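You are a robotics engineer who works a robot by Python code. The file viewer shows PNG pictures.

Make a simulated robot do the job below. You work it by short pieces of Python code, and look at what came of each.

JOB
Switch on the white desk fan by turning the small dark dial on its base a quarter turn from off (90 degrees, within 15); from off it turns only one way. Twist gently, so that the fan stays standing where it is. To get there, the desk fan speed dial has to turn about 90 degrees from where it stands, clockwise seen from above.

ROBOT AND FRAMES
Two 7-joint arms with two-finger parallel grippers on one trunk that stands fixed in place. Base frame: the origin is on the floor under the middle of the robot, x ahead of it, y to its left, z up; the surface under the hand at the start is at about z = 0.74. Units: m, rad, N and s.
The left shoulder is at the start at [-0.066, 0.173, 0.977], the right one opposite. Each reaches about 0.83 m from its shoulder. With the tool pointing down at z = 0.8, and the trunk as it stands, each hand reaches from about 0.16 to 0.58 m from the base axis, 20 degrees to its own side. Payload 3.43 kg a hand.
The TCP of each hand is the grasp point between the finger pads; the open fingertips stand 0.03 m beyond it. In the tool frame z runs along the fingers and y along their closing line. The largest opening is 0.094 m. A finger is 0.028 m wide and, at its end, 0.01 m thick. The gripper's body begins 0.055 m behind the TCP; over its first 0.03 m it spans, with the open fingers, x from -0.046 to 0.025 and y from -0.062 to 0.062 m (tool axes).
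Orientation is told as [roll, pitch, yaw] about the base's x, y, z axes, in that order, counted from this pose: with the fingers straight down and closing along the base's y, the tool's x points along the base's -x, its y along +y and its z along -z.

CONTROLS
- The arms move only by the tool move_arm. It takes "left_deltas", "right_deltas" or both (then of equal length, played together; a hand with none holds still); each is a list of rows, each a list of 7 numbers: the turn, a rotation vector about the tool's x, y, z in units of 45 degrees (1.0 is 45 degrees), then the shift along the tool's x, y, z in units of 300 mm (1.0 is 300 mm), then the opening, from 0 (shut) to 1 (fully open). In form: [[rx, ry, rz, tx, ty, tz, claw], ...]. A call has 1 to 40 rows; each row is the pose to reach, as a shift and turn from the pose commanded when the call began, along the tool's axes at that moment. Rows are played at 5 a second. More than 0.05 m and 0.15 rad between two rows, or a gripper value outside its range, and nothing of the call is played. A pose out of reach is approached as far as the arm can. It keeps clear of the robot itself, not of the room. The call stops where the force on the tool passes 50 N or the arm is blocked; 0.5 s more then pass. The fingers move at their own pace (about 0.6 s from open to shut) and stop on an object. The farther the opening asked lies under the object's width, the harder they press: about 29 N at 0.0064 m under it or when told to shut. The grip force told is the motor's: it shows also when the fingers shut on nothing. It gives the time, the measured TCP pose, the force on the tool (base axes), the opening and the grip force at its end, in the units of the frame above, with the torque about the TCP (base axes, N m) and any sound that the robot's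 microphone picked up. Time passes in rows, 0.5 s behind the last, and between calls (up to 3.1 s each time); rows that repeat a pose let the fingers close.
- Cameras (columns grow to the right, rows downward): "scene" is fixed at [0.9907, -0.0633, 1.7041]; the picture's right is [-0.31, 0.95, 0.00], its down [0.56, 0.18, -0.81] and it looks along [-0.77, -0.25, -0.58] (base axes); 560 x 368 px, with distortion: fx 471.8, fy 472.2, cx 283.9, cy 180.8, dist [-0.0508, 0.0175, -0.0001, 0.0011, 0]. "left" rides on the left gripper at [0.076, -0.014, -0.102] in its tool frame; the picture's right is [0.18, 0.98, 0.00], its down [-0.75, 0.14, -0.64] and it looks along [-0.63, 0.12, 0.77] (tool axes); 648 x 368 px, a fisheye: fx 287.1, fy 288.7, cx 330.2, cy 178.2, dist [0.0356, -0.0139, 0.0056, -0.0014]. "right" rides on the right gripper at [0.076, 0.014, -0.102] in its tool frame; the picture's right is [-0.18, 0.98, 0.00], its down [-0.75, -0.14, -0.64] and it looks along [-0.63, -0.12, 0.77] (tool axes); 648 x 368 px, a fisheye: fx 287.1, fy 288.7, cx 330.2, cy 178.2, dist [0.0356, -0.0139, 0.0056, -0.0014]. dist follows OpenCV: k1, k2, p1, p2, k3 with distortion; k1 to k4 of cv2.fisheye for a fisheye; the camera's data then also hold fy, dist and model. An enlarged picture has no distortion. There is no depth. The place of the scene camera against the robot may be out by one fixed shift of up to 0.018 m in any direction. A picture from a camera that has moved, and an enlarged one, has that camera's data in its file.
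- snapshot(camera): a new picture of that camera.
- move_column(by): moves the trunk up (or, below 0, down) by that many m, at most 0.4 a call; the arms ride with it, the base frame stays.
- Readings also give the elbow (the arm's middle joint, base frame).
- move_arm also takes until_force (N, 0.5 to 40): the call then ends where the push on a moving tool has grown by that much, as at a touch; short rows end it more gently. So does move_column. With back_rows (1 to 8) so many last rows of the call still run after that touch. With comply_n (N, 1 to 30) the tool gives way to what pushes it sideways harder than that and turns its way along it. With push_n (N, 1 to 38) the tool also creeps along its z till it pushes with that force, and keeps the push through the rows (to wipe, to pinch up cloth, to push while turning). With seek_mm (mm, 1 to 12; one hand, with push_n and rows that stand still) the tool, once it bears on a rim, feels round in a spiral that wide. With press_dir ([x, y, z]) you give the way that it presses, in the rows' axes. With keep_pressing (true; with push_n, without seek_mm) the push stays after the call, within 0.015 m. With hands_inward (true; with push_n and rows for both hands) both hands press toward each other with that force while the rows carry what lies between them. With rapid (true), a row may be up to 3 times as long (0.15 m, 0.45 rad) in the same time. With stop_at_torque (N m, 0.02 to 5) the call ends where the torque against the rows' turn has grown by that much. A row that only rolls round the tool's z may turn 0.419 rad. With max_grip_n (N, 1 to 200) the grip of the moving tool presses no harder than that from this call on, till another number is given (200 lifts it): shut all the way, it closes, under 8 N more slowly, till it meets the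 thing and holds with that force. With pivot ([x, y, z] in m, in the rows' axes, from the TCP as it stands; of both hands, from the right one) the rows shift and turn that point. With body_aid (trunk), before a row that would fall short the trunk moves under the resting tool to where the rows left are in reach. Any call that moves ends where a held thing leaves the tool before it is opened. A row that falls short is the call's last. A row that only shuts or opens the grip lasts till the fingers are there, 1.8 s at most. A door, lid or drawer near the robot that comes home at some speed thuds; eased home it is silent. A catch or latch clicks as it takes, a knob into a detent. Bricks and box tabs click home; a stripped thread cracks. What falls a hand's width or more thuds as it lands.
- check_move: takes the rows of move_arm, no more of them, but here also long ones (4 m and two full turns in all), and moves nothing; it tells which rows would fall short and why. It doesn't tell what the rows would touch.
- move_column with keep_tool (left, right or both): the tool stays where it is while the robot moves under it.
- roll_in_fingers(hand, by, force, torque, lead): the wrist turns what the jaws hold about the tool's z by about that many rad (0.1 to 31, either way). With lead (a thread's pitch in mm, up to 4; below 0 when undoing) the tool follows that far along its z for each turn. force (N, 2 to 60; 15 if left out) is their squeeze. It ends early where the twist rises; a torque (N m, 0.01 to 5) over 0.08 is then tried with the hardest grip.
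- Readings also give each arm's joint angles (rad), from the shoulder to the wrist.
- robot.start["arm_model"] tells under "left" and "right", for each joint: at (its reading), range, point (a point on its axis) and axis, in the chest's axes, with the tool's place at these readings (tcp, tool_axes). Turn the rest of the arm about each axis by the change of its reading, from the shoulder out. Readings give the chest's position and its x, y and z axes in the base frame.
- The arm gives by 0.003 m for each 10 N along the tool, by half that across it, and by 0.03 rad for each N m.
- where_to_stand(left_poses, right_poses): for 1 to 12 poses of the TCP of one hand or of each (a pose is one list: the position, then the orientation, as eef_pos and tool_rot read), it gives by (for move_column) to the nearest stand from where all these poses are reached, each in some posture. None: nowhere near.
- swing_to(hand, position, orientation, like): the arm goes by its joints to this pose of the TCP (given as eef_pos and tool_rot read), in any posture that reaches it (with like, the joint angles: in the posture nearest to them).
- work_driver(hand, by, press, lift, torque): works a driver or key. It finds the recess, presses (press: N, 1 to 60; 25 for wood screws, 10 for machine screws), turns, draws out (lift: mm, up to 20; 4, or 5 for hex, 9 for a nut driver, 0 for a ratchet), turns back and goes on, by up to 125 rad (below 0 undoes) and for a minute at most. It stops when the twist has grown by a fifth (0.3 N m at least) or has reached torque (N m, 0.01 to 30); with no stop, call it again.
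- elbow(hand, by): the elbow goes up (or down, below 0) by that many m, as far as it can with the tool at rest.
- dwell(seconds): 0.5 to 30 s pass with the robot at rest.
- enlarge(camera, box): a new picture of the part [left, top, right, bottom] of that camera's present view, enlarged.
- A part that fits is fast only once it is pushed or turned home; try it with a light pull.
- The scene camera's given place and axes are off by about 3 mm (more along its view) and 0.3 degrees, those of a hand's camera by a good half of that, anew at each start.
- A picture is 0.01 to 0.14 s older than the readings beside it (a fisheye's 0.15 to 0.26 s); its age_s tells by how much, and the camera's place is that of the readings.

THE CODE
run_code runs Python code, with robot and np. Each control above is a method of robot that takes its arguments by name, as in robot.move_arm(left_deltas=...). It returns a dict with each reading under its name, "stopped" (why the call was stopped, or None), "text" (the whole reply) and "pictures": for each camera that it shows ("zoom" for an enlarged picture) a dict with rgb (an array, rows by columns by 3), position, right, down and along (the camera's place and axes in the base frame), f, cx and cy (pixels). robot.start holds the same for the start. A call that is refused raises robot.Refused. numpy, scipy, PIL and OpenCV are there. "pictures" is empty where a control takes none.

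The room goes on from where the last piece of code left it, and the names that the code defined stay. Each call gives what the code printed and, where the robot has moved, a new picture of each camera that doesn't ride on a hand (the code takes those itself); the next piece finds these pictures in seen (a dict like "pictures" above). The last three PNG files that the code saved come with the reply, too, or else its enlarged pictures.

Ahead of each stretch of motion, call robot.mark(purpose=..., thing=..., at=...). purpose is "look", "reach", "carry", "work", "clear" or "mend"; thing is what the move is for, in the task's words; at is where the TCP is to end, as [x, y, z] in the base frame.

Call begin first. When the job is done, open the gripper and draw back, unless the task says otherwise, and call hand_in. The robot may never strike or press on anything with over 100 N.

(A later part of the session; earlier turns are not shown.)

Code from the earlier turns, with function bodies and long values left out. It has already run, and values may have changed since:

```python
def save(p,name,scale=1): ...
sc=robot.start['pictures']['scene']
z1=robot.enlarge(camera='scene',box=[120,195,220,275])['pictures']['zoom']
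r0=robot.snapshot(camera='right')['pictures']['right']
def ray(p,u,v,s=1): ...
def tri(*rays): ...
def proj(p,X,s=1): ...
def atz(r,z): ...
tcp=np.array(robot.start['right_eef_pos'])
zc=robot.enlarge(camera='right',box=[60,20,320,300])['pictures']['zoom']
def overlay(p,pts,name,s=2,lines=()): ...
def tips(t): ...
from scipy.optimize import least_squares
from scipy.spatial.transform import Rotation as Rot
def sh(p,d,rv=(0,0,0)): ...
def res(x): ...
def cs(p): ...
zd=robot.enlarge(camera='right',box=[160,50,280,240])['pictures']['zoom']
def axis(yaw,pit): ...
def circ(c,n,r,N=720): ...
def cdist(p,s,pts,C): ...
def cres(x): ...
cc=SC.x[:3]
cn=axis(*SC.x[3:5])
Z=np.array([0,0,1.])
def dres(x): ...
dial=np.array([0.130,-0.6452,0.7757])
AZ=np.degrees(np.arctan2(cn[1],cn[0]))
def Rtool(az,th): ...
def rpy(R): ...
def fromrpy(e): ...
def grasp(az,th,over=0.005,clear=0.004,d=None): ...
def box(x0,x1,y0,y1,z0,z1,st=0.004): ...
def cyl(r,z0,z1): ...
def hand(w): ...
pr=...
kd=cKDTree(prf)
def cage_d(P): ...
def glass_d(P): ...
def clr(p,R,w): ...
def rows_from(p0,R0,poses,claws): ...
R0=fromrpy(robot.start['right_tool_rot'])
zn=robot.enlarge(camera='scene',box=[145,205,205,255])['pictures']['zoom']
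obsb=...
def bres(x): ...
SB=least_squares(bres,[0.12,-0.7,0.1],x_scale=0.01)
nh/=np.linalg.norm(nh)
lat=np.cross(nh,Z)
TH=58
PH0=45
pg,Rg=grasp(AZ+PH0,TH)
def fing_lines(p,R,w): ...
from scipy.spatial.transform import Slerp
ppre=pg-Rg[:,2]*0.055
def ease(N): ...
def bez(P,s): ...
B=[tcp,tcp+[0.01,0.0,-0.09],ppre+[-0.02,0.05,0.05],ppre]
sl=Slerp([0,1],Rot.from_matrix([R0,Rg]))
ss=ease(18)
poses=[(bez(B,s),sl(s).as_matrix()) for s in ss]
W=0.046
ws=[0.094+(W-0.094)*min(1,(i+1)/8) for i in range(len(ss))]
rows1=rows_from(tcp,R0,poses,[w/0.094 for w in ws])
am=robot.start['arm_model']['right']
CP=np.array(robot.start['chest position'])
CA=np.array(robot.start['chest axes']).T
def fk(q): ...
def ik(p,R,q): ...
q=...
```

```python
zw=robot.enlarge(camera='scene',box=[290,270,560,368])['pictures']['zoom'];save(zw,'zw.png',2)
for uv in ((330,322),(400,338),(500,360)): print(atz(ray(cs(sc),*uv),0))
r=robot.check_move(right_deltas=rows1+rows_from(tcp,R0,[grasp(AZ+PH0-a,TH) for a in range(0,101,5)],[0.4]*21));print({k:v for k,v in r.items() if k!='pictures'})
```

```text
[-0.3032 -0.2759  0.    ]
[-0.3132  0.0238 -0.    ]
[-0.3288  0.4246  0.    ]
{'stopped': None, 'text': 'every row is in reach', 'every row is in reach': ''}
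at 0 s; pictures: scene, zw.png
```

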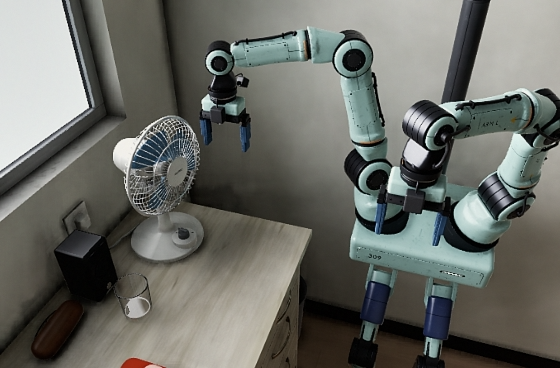

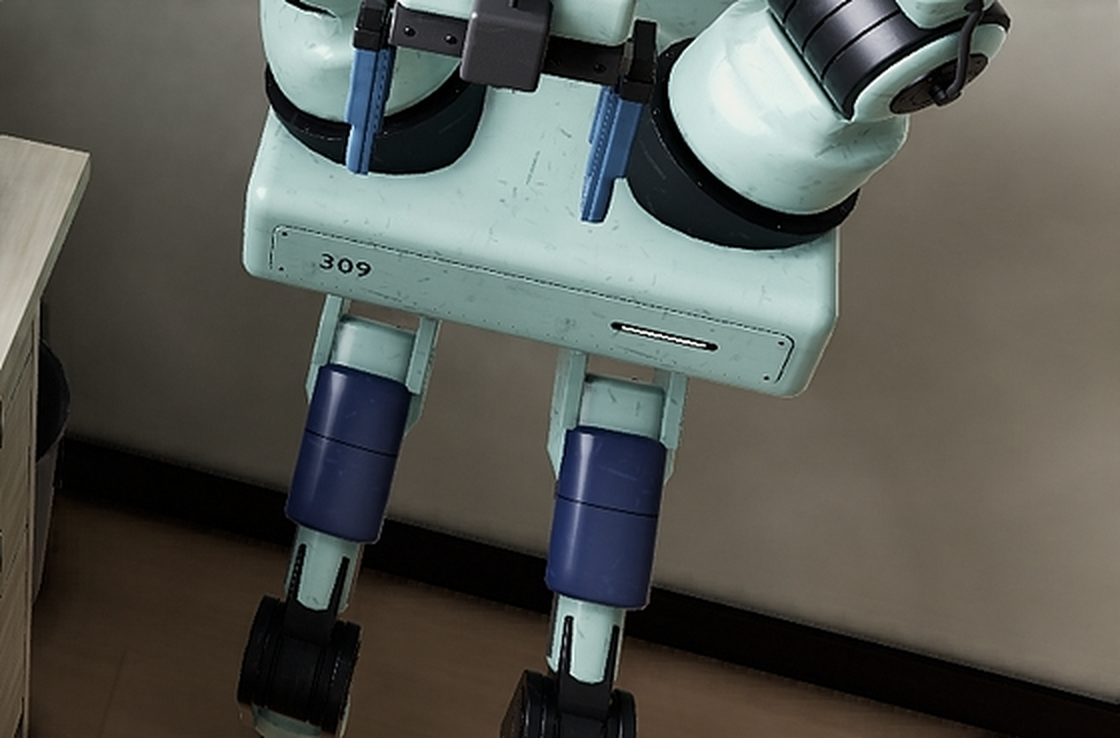

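```python
for uv in ((70,494),(450,590),(800,675),(1000,724)): print(atz(ray(cs(zw),*uv,2),0))
q0=np.array(am['at'])
def ik_el(p,R,q,ex):
    rg=np.array(am['range'])
    def f(x):
        a,b,pts=fk(x);return np.r_[(a-p)*100,Rot.from_matrix(b.T@R).as_rotvec()*30,(pts[3][0]-ex)*10,(x-q)*0.003]
    return least_squares(f,q,bounds=(rg[:,0],rg[:,1])).x
sols={}
for ex in (-0.08,-0.04,0,0.04,0.08,0.12):
    qq=ik_el(ppre,Rg,np.array([1.0,0.3,-0.2,2.3,0.2,-0.6,-1.8]),ex);sols[ex]=qq
    path=[fk(q0+(qq-q0)*s) for s in np.linspace(0,1,20)]
    m=min(min(v for k,v in clr(p,R,0.094).items()) for p,R,_ in path)
    q=q0.copy();exs=[]
    for p,R,_ in path:
        q=ik(p,R,q);exs.append(fk(q)[2][3][0])
    print(ex,qq,fk(qq)[2][3],'minclr',m,'\n    minnorm ->',q,fk(q)[2][3],min(exs))
```

```text
[-0.3212 -0.3843  0.    ]
[-0.3253  0.0215  0.    ]
[-0.3327  0.3627 -0.    ]
[-0.3362  0.5457 -0.    ]
-0.08 [ 2.2515  0.3204  1.0275  2.4053 -0.3175 -0.7736 -0.1694] [-0.0788 -0.3797  1.2258] minclr -45 
    minnorm -> [ 2.2515  0.3205  1.0276  2.4052 -0.3173 -0.7736 -0.1697] [-0.0788 -0.3797  1.2258] -0.07882445906773222
-0.04 [ 1.9221  0.2215  0.6464  2.4053 -0.4036 -0.8229  0.0132] [-0.04   -0.3714  1.2313] minclr -49 
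    minnorm -> [ 1.6505  0.191   0.3501  2.4053 -0.439  -0.8504  0.0958] [-0.0212 -0.3672  1.2318] -0.0553194
0 [ 1.2657  0.1805 -0.0625  2.4054 -0.4744 -0.8839  0.1852] [-0.     -0.3623  1.2309] minclr -46 
    minnorm -> [ 1.2378  0.1809 -0.0923  2.4054 -0.4766 -0.8863  0.1913] [ 0.0015 -0.3619  1.2307] -0.0553194
0.04 [ 0.6468  0.2361 -0.735   2.4055 -0.5288 -0.954   0.3457] [ 0.04   -0.3524  1.2242] minclr -43 
    minnorm -> [ 1.1002  0.1851 -0.2398  2.4054 -0.4879 -0.8988  0.222 ] [ 0.009  -0.3601  1.2299] -0.0553194
0.08 [ 0.3446  0.3503 -1.0936  2.4055 -0.5683 -1.0332  0.5003] [ 0.08   -0.3418  1.2108] minclr -41 
    minnorm -> [ 0.7427  0.2186 -0.6281  2.4055 -0.5191 -0.9391  0.3141] [ 0.032  -0.3545  1.2261] -0.0553194
0.12 [ 0.2064  0.4934 -1.2941  2.4055 -0.5933 -1.123   0.6554] [ 0.12   -0.3303  1.1893] minclr -43 
    minnorm -> [ 0.587   0.25   -0.8026  2.4055 -0.5353 -0.9647  0.3681] [ 0.0457 -0.3509  1.2227] -0.0553194
at 0 s; pictures: none, as the robot has not moved
```

```python
from scipy.optimize import minimize
qq=sols[0]
Hs={}
def hp(w):
    k=round(w,3)
    if k not in Hs: Hs[k]=np.vstack(list(hand(k).values()))[::1]
    return Hs[k]
from scipy.spatial import ConvexHull
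def edges(w):
    h=w/2
    return np.vstack([box(-.014,.014,h,h+.01,0,.03,.01),box(-.014,.014,-h-.01,-h,0,.03,.01),box(-.016,.016,h,h+.015,-.075,.003,.015),box(-.016,.016,-h-.015,-h,-.075,.003,.015),box(-.027,.027,-.055,.055,-.105,-.055,.025),box(-.048,-.02,-.018,.018,-.102,-.055,.018)])
SS=np.linspace(0,1,17)[1:-1]
wof=lambda s:0.094+(W-0.094)*min(1,s/0.5)
E=[edges(wof(s)) for s in SS]
def qpath(m,s): return bez([q0,q0+(qq-q0)/3+m[:7],q0+2*(qq-q0)/3+m[7:],qq],s)
def pres(m):
    r=list(m)
    for s,e in zip(SS,E):
        q=qpath(m,s);p,R,pts=fk(q)
        r.append(max(0,0.036-cage_d(p+e@R.T).min())*200);r.append(max(0,q[3]-2.46)*20)
    return np.array(r)
SP=least_squares(pres,np.zeros(14),diff_step=None,max_nfev=60);m=SP.x;print(m)
ss=ease(20)
poses=[fk(qpath(m,s))[:2] for s in ss]
off=tcp-fk(q0)[0]
def orth(R): return Rot.from_matrix(R).as_matrix()
poses=[(p+off*(1-s),orth(R)) for (p,R),s in zip(poses,ss)];poses[-1]=(ppre,Rg)
ws=[0.094+(W-0.094)*min(1,(i+1)/8) for i in range(len(ss))]
q=q0.copy()
for (p,R),w in zip(poses,ws):
    q=ik(p,R,q);print(p,np.round(np.degrees(rpy(R))),min(clr(p,R,w).values()),np.round(q,2),fk(q)[2][3])
for a in range(0,101,10):
    q=ik(*grasp(AZ+PH0-a,TH),q);print(a,np.round(q,2),fk(q)[2][3])
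rows1=rows_from(tcp,R0,poses,[w/0.094 for w in ws])
print(max(Rot.from_matrix(a[1].T@b[1]).magnitude() for a,b in zip(poses[:-1],poses[1:])))
print(robot.check_move(right_deltas=rows1+rows_from(tcp,R0,[grasp(AZ+PH0-a,TH) for a in range(0,100,5)],[0.4]*20))['text'])
```

```text
[ 0.0268 -0.1255 -0.0145  0.3903  0.0554  0.2216  0.0148  0.0436 -0.0496
 -0.0458  0.1809 -0.0172  0.0762 -0.0042]
[ 0.0496 -0.5256  1.0774] [ 0.  0. -1.] 39 [ 0.95 -0.27 -0.23  1.61 -0.05  1.42 -1.2 ] [-0.0544 -0.2453  1.2927]
[ 0.047  -0.525   1.0649] [ 0.  1. -2.] 40 [ 0.95 -0.27 -0.23  1.65 -0.05  1.39 -1.17] [-0.0536 -0.2455  1.2926]
[ 0.0428 -0.5241  1.0458] [ 0.  2. -5.] 41 [ 0.97 -0.27 -0.22  1.71 -0.06  1.33 -1.12] [-0.0522 -0.2462  1.2924]
[ 0.0371 -0.5234  1.0219] [-0.  3. -9.] 42 [ 0.98 -0.26 -0.22  1.78 -0.08  1.25 -1.06] [-0.0501 -0.2475  1.2919]
[ 0.0302 -0.5235  0.9949] [ -2.   4. -13.] 38 [ 1.   -0.25 -0.21  1.86 -0.09  1.15 -0.98] [-0.0473 -0.25    1.2912]
[ 0.0226 -0.525   0.9667] [ -4.   4. -18.] 36 [ 1.03 -0.23 -0.21  1.94 -0.12  1.03 -0.9 ] [-0.0437 -0.2538  1.2899]
[ 0.0152 -0.5286  0.9389] [ -7.   3. -22.] 35 [ 1.05 -0.21 -0.2   2.02 -0.14  0.89 -0.81] [-0.0394 -0.2592  1.2881]
[ 0.0092 -0.5347  0.913 ] [-10.   1. -26.] 37 [ 1.07 -0.18 -0.19  2.09 -0.18  0.73 -0.71] [-0.0347 -0.2662  1.2856]
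[ 0.0057 -0.5432  0.8899] [-14.  -2. -30.] 40 [ 1.1  -0.15 -0.18  2.16 -0.21  0.57 -0.61] [-0.0296 -0.2747  1.2823]
[ 0.0056 -0.5537  0.8704] [-17.  -7. -33.] 42 [ 1.13 -0.11 -0.17  2.21 -0.25  0.39 -0.51] [-0.0245 -0.2845  1.2781]
[ 0.0096 -0.5651  0.8549] [-19. -13. -35.] 43 [ 1.16 -0.07 -0.15  2.26 -0.28  0.2  -0.41] [-0.0195 -0.2952  1.2732]
[ 0.0175 -0.5761  0.8435] [-20. -20. -37.] 42 [ 1.19 -0.03 -0.13  2.29 -0.26  0.02 -0.36] [-0.0151 -0.3063  1.2675]
[ 0.0287 -0.5855  0.8359] [-21. -27. -38.] 39 [ 1.2   0.01 -0.13  2.32 -0.35 -0.16 -0.21] [-0.0114 -0.3175  1.2614]
[ 0.042  -0.5926  0.8316] [-20. -34. -40.] 37 [ 1.22  0.05 -0.12  2.34 -0.38 -0.33 -0.12] [-0.0082 -0.3281  1.2551]
[ 0.0558 -0.5969  0.8302] [-17. -41. -42.] 36 [ 1.23  0.09 -0.11  2.36 -0.41 -0.48 -0.03] [-0.0055 -0.3377  1.2489]
[ 0.069  -0.5987  0.8307] [-14. -47. -44.] 36 [ 1.24  0.12 -0.09  2.38 -0.43 -0.62  0.04] [-0.0034 -0.3461  1.2431]
[ 0.0802 -0.5987  0.8324] [ -9. -52. -48.] 37 [ 1.25  0.14 -0.08  2.39 -0.45 -0.73  0.1 ] [-0.0019 -0.3529  1.2381]
[ 0.0887 -0.5977  0.8344] [ -5. -55. -51.] 38 [ 1.26  0.16 -0.07  2.4  -0.46 -0.81  0.15] [-0.0008 -0.358   1.2342]
[ 0.0941 -0.5966  0.836 ] [ -1. -57. -54.] 40 [ 1.26  0.18 -0.07  2.4  -0.47 -0.87  0.18] [-0.0001 -0.3612  1.2317]
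[ 0.096  -0.5962  0.8366] [ -0. -58. -55.] 40 [ 1.26  0.18 -0.06  2.41 -0.47 -0.88  0.19] [ 0.0001 -0.3623  1.2309]
0 [ 1.23  0.32 -0.05  2.23 -0.41 -0.84  0.17] [ 0.0139 -0.3938  1.1993]
10 [ 1.12  0.31 -0.05  2.25 -0.08 -0.82  0.06] [ 0.0259 -0.3869  1.2013]
20 [ 1.02  0.32 -0.06  2.24  0.25 -0.82 -0.06] [ 0.0385 -0.3815  1.2008]
30 [ 0.93  0.33 -0.05  2.2   0.58 -0.83 -0.19] [ 0.0511 -0.378   1.1977]
40 [ 0.86  0.36 -0.04  2.13  0.89 -0.87 -0.31] [ 0.0633 -0.3768  1.1919]
50 [ 0.82  0.4  -0.02  2.03  1.17 -0.93 -0.42] [ 0.0745 -0.3781  1.1833]
60 [ 0.8   0.45  0.    1.91  1.41 -1.01 -0.51] [ 0.0849 -0.3819  1.1719]
70 [ 0.8   0.5   0.03  1.78  1.61 -1.11 -0.59] [ 0.0944 -0.3875  1.1575]
80 [ 0.8   0.56  0.05  1.62  1.78 -1.23 -0.64] [ 0.1032 -0.3945  1.1402]
90 [ 0.81  0.64  0.06  1.45  1.92 -1.35 -0.68] [ 0.1109 -0.4023  1.1198]
100 [ 0.83  0.72  0.07  1.26  2.03 -1.48 -0.71] [ 0.1175 -0.4106  1.0957]
0.12873747846486425
every row is in reach
at 0 s; pictures: scene
```

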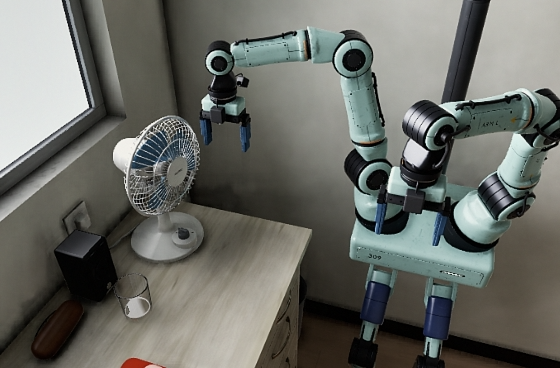

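```python
robot.mark(purpose='reach',thing='desk fan speed dial',at=[float(v) for v in pg])
r1=robot.move_arm(right_deltas=rows1)
print(r1['text'])
cmd=(ppre,Rg)
r1p=robot.snapshot(camera='right')['pictures']['right']
print({k:v for k,v in r1p.items() if k!='rgb'})
DL=lambda d:[circ(d,Z,0.0347,48),circ(d,Z,0.0154,36),circ(d+Z*0.015,Z,0.0146,36)]
overlay(r1p,[],'r1.png',2,DL(dial));print(proj(r1p,dial+Z*0.012))
```

```text
time_s: 4.3
left_eef_pos: [0.2932, -0.0515, 1.1184]
left_tool_rot: [0.001, -0.002, 0.0]
left_contact_force: [-0.1, 0.0, -0.1]
left_wrist_torque: [0.01, 0.0, 0.0]
left_gripper_width: 0.0939
left_finger_force: 0.0
left_joint angles: [-0.89, 0.405, -0.044, 1.232, -0.335, 1.658, 0.817]
left_elbow: [0.0854, 0.156, 1.2629]
right_eef_pos: [0.0953, -0.5967, 0.8369]
right_tool_rot: [-0.002, -1.009, -0.965]
right_contact_force: [0.8, -0.2, 0.2]
right_wrist_torque: [0.0, 0.03, -0.01]
right_gripper_width: 0.046
right_finger_force: 0.0
right_joint angles: [1.21, 0.18, -0.124, 2.41, -0.478, -0.888, 0.195]
right_elbow: [0.0053, -0.3644, 1.2306]
right joints allow a turn about the tool's z of: [2.967, -3.316]
trunk travel left (down, up): [-0.255, 0.08]
chest position: [-0.0969, 0.0013, 0.9818]
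chest axes: [[0.987, 0.0, -0.1605], [0.0, 1.0, 0.0001], [0.1605, -0.0001, 0.987]]
{'position': array([ 0.0377, -0.4836,  0.8252]), 'right': array([0.8636, 0.4792, 0.1565]), 'down': array([-0.1986,  0.0381,  0.9793]), 'along': array([ 0.4634, -0.8769,  0.128 ]), 'f': 287.1, 'cx': 330.2, 'cy': 178.2, 'fy': 288.7, 'dist': array([ 0.0356, -0.0139,  0.0056, -0.0014]), 'model': 'fisheye', 'age_s': 0.251}
[[324.6405  83.0695]]
at 4 s; pictures: scene, r1.png
```

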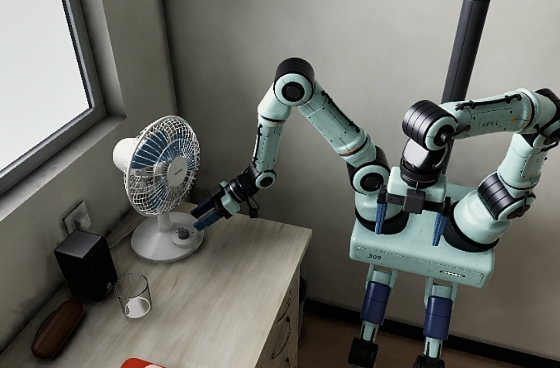

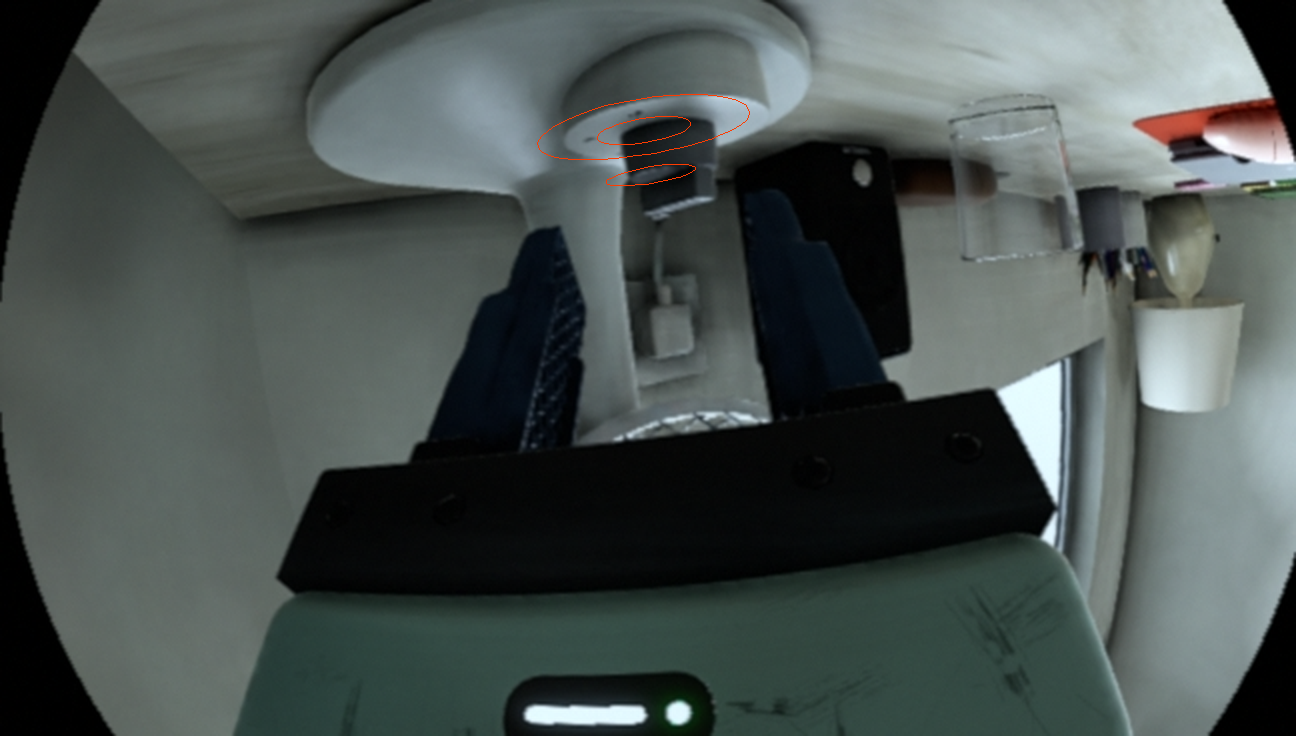

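```python
zr2=robot.enlarge(camera='right',box=[270,10,410,135])['pictures']['zoom']
print({k:v for k,v in zr2.items() if k!='rgb'})
save(zr2,'zr2.png',2)
zs2=robot.enlarge(camera='scene',box=[165,195,235,250])['pictures']['zoom']
p1=np.array(r1['right_eef_pos']);R1=fromrpy(r1['right_tool_rot'])
overlay(cs(zs2),[],'zs2.png',2,fing_lines(p1,R1,0.046)+DL(dial))
zr3=robot.enlarge(camera='right',box=[200,60,470,250])['pictures']['zoom']
overlay(zr3,[],'zr3.png',2,fing_lines(p1,R1,0.046))
```

```text
{'position': array([ 0.0377, -0.4836,  0.8252]), 'right': array([0.8636, 0.4792, 0.1565]), 'down': array([-0.1986,  0.0381,  0.9793]), 'along': array([ 0.4634, -0.8769,  0.128 ]), 'f': 1164.0, 'cx': 276.5, 'cy': 800.5, 'age_s': 0.251}
at 4 s; pictures: zr2.png, zs2.png, zr3.png
```

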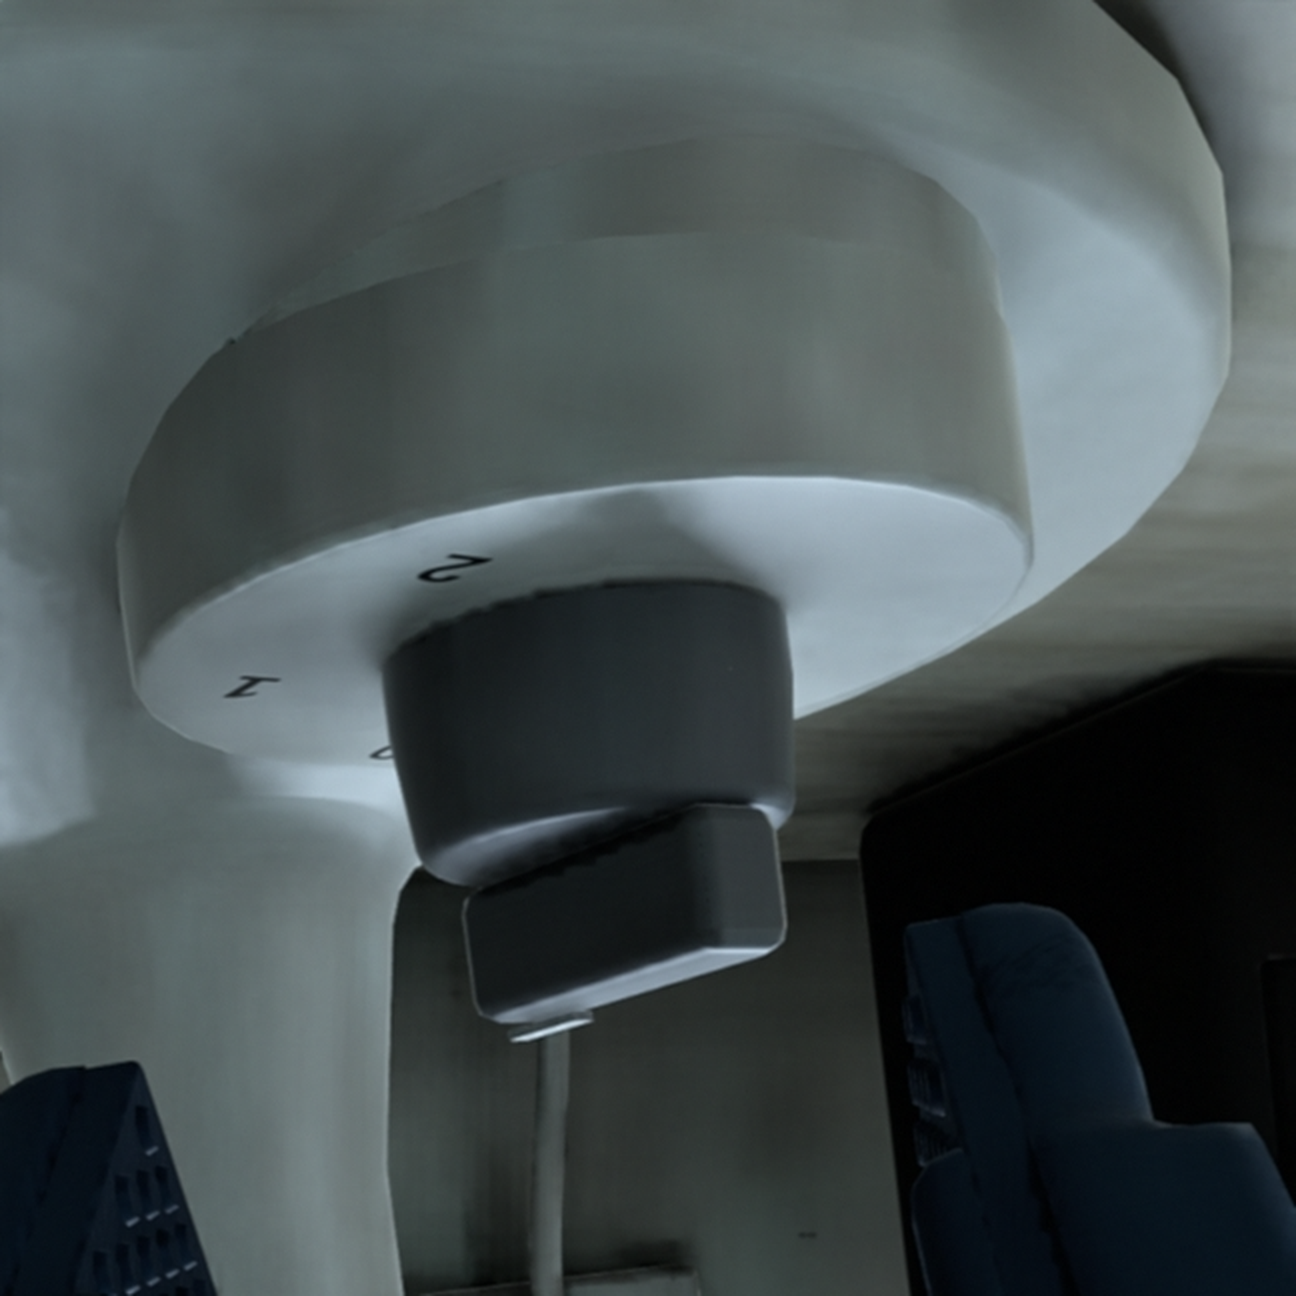

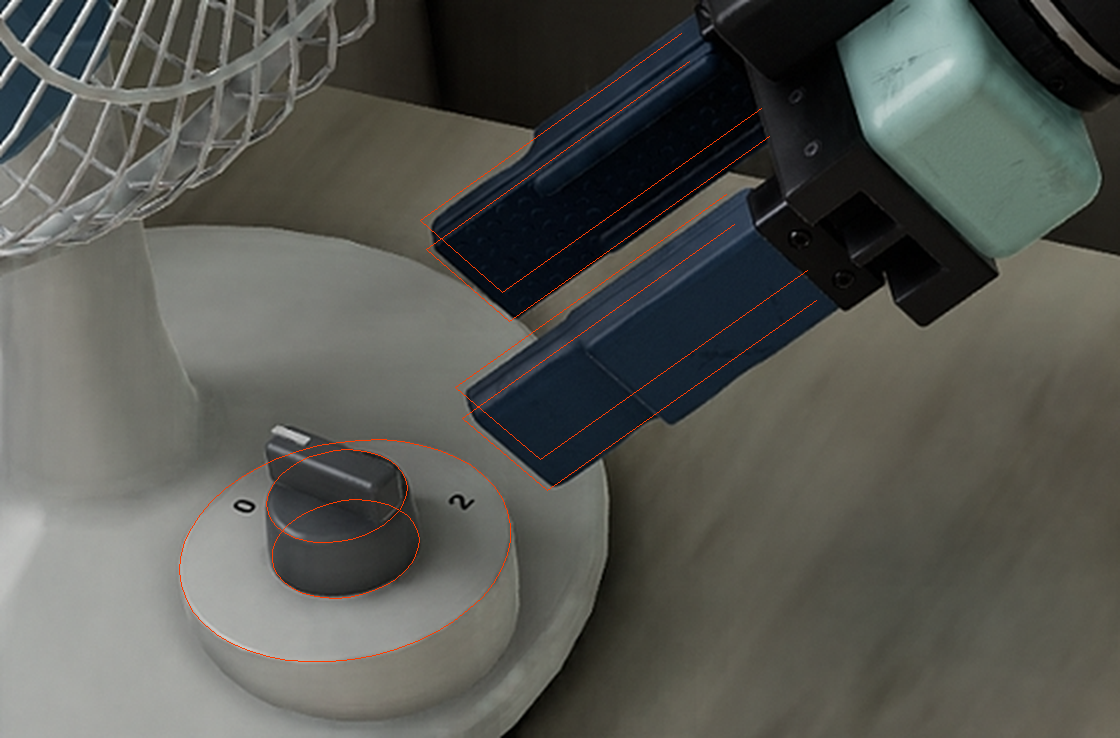

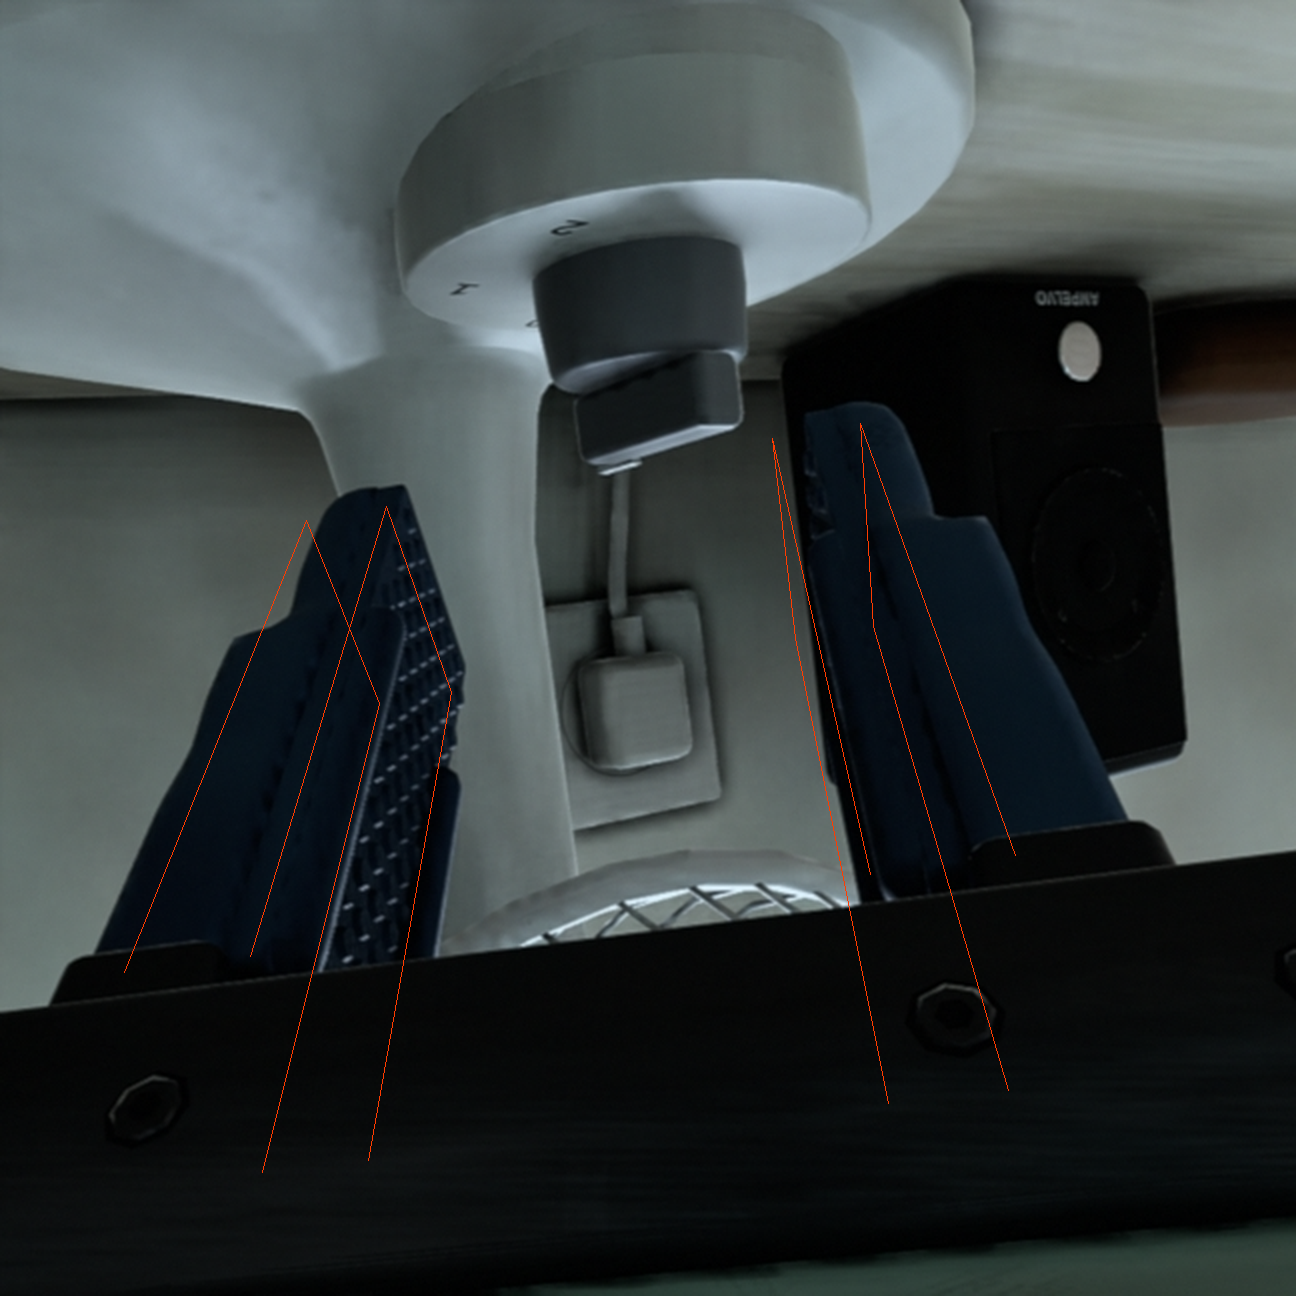

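```python
s=robot.snapshot(camera='right');print(s['text']);print(s.keys())
pp=s['pictures']['right'];print({k:v for k,v in pp.items() if k!='rgb'})
print({k:{a:b for a,b in v.items() if a!='rgb'} for k,v in r1['pictures'].items()})
def camrel(pp,p,R): return R.T@(np.array(pp['position'])-p), R.T@np.stack([pp['right'],pp['down'],pp['along']],1)
print(camrel(r0,tcp,R0));print(camrel(pp,p1,R1));print(camrel(pp,ppre,Rg))
```

```text
taken
dict_keys(['stopped', 'text', 'taken', 'pictures'])
{'position': array([ 0.0377, -0.4836,  0.8252]), 'right': array([0.8636, 0.4792, 0.1565]), 'down': array([-0.1986,  0.0381,  0.9793]), 'along': array([ 0.4634, -0.8769,  0.128 ]), 'f': 287.1, 'cx': 330.2, 'cy': 178.2, 'fy': 288.7, 'dist': array([ 0.0356, -0.0139,  0.0056, -0.0014]), 'model': 'fisheye', 'age_s': 0.251}
{}
(array([ 0.0753,  0.0134, -0.1026]), array([[-0.1838, -0.7541, -0.6306],
       [ 0.983 , -0.1402, -0.1188],
       [ 0.001 , -0.6416,  0.767 ]]))
(array([ 0.0769,  0.0169, -0.1002]), array([[-0.1846, -0.7519, -0.6329],
       [ 0.9828, -0.1429, -0.1169],
       [-0.0025, -0.6436,  0.7654]]))
(array([ 0.0763,  0.0163, -0.1006]), array([[-0.1851, -0.7539, -0.6303],
       [ 0.9827, -0.1414, -0.1193],
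       [ 0.0008, -0.6415,  0.7672]]))
at 4 s; pictures: none, as the robot has not moved
```

```python
d1=robot.dwell(seconds=0.5);print(d1['text'])
p1b=np.array(d1['right_eef_pos']);R1b=fromrpy(d1['right_tool_rot'])
pp=robot.snapshot(camera='right')['pictures']['right'];print({k:v for k,v in pp.items() if k!='rgb'})
print(camrel(pp,p1b,R1b))
zr4=robot.enlarge(camera='right',box=[270,10,410,135])['pictures']['zoom']
print({k:v for k,v in zr4.items() if k!='rgb'})
overlay(zr4,[],'zr4.png',2,fing_lines(p1b,R1b,0.046)+DL(dial))
```

```text
time_s: 4.9
left_eef_pos: [0.2931, -0.0515, 1.1184]
left_tool_rot: [0.001, -0.002, 0.0]
left_contact_force: [0.6, -0.3, -0.5]
left_mean force: [0.09, -0.38, 0.07]
left_wrist_torque: [0.02, 0.02, 0.02]
left_gripper_width: 0.0939
left_finger_force: 0.1
left_joint angles: [-0.89, 0.405, -0.044, 1.232, -0.335, 1.658, 0.817]
left_elbow: [0.0854, 0.156, 1.2629]
right_eef_pos: [0.0952, -0.5966, 0.8368]
right_tool_rot: [-0.002, -1.009, -0.965]
right_contact_force: [-0.8, 0.1, -0.1]
right_mean force: [-0.1, 0.12, -0.09]
right_wrist_torque: [0.02, -0.02, 0.0]
right_gripper_width: 0.046
right_finger_force: 0.0
right_joint angles: [1.211, 0.18, -0.124, 2.41, -0.478, -0.89, 0.195]
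right_elbow: [0.0053, -0.3644, 1.2306]
trunk travel left (down, up): [-0.255, 0.08]
chest position: [-0.0969, 0.0014, 0.9818]
chest axes: [[0.987, 0.0, -0.1605], [0.0, 1.0, 0.0], [0.1605, 0.0, 0.987]]
{'position': array([ 0.0375, -0.4835,  0.8251]), 'right': array([0.8633, 0.4798, 0.1564]), 'down': array([-0.1986,  0.0381,  0.9793]), 'along': array([ 0.464 , -0.8766,  0.1282]), 'f': 287.1, 'cx': 330.2, 'cy': 178.2, 'fy': 288.7, 'dist': array([ 0.0356, -0.0139,  0.0056, -0.0014]), 'model': 'fisheye', 'age_s': 0.228}
(array([ 0.0769,  0.0168, -0.1003]), array([[-0.1841, -0.7519, -0.6331],
       [ 0.9829, -0.1429, -0.1162],
       [-0.0031, -0.6436,  0.7654]]))
{'position': array([ 0.0375, -0.4835,  0.8251]), 'right': array([0.8633, 0.4798, 0.1564]), 'down': array([-0.1986,  0.0381,  0.9793]), 'along': array([ 0.464 , -0.8766,  0.1282]), 'f': 1164.0, 'cx': 276.5, 'cy': 800.5, 'age_s': 0.228}
at 5 s; pictures: scene, zr4.png
```

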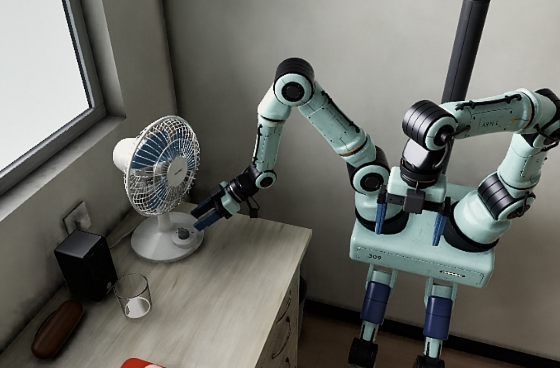

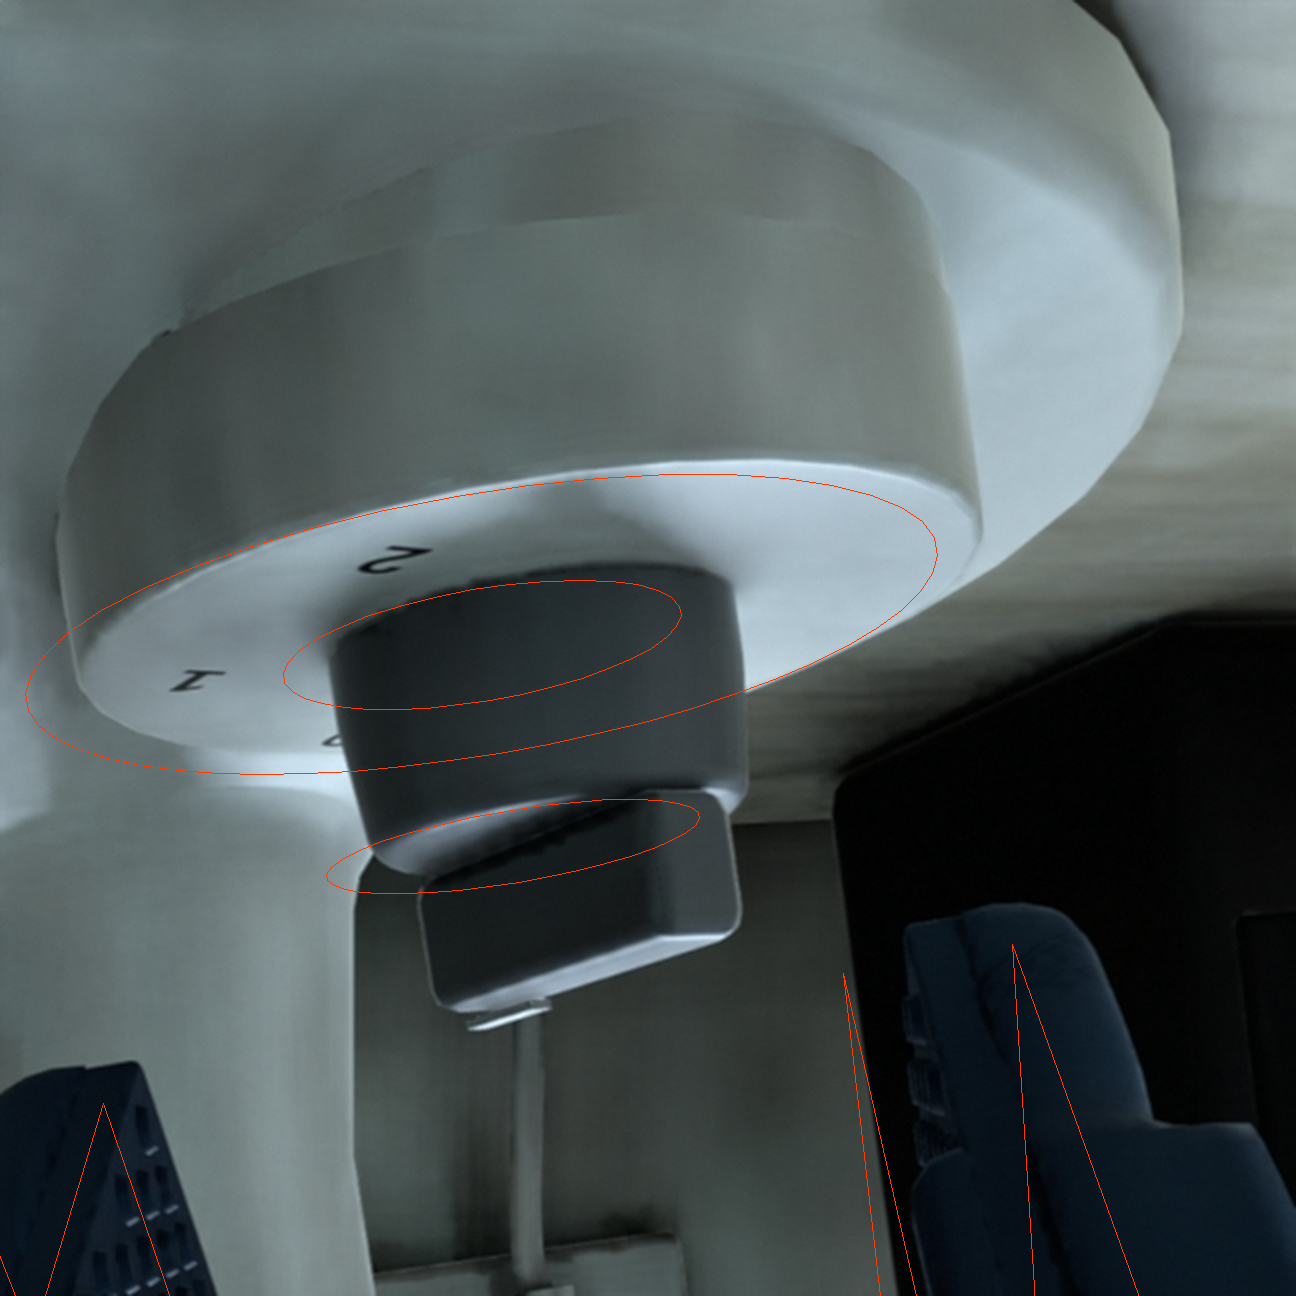

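```python
zs3=robot.enlarge(camera='scene',box=[170,205,222,248])['pictures']['zoom']
save(zs3,'zs3.png',3)
overlay(cs(zs3),[],'zs3o.png',3,fing_lines(p1b,R1b,0.0476)+DL(dial))
def corners(p,R,w): return np.array([p+R@np.array([x,s*w/2,0.03]) for s in(-1,1) for x in (0.014,-0.014)])
print(proj(cs(zs3),corners(p1b,R1b,0.0476),3))
print(fk(np.array(d1['right_joint angles']))[0],p1b)
```

```text
[[846.2928 356.239 ]
 [687.6285 217.5081]
 [908.2005 630.0833]
 [745.8403 491.0691]]
[ 0.0943 -0.5953  0.8364] [ 0.0952 -0.5966  0.8368]
at 5 s; pictures: zs3.png, zs3o.png
```

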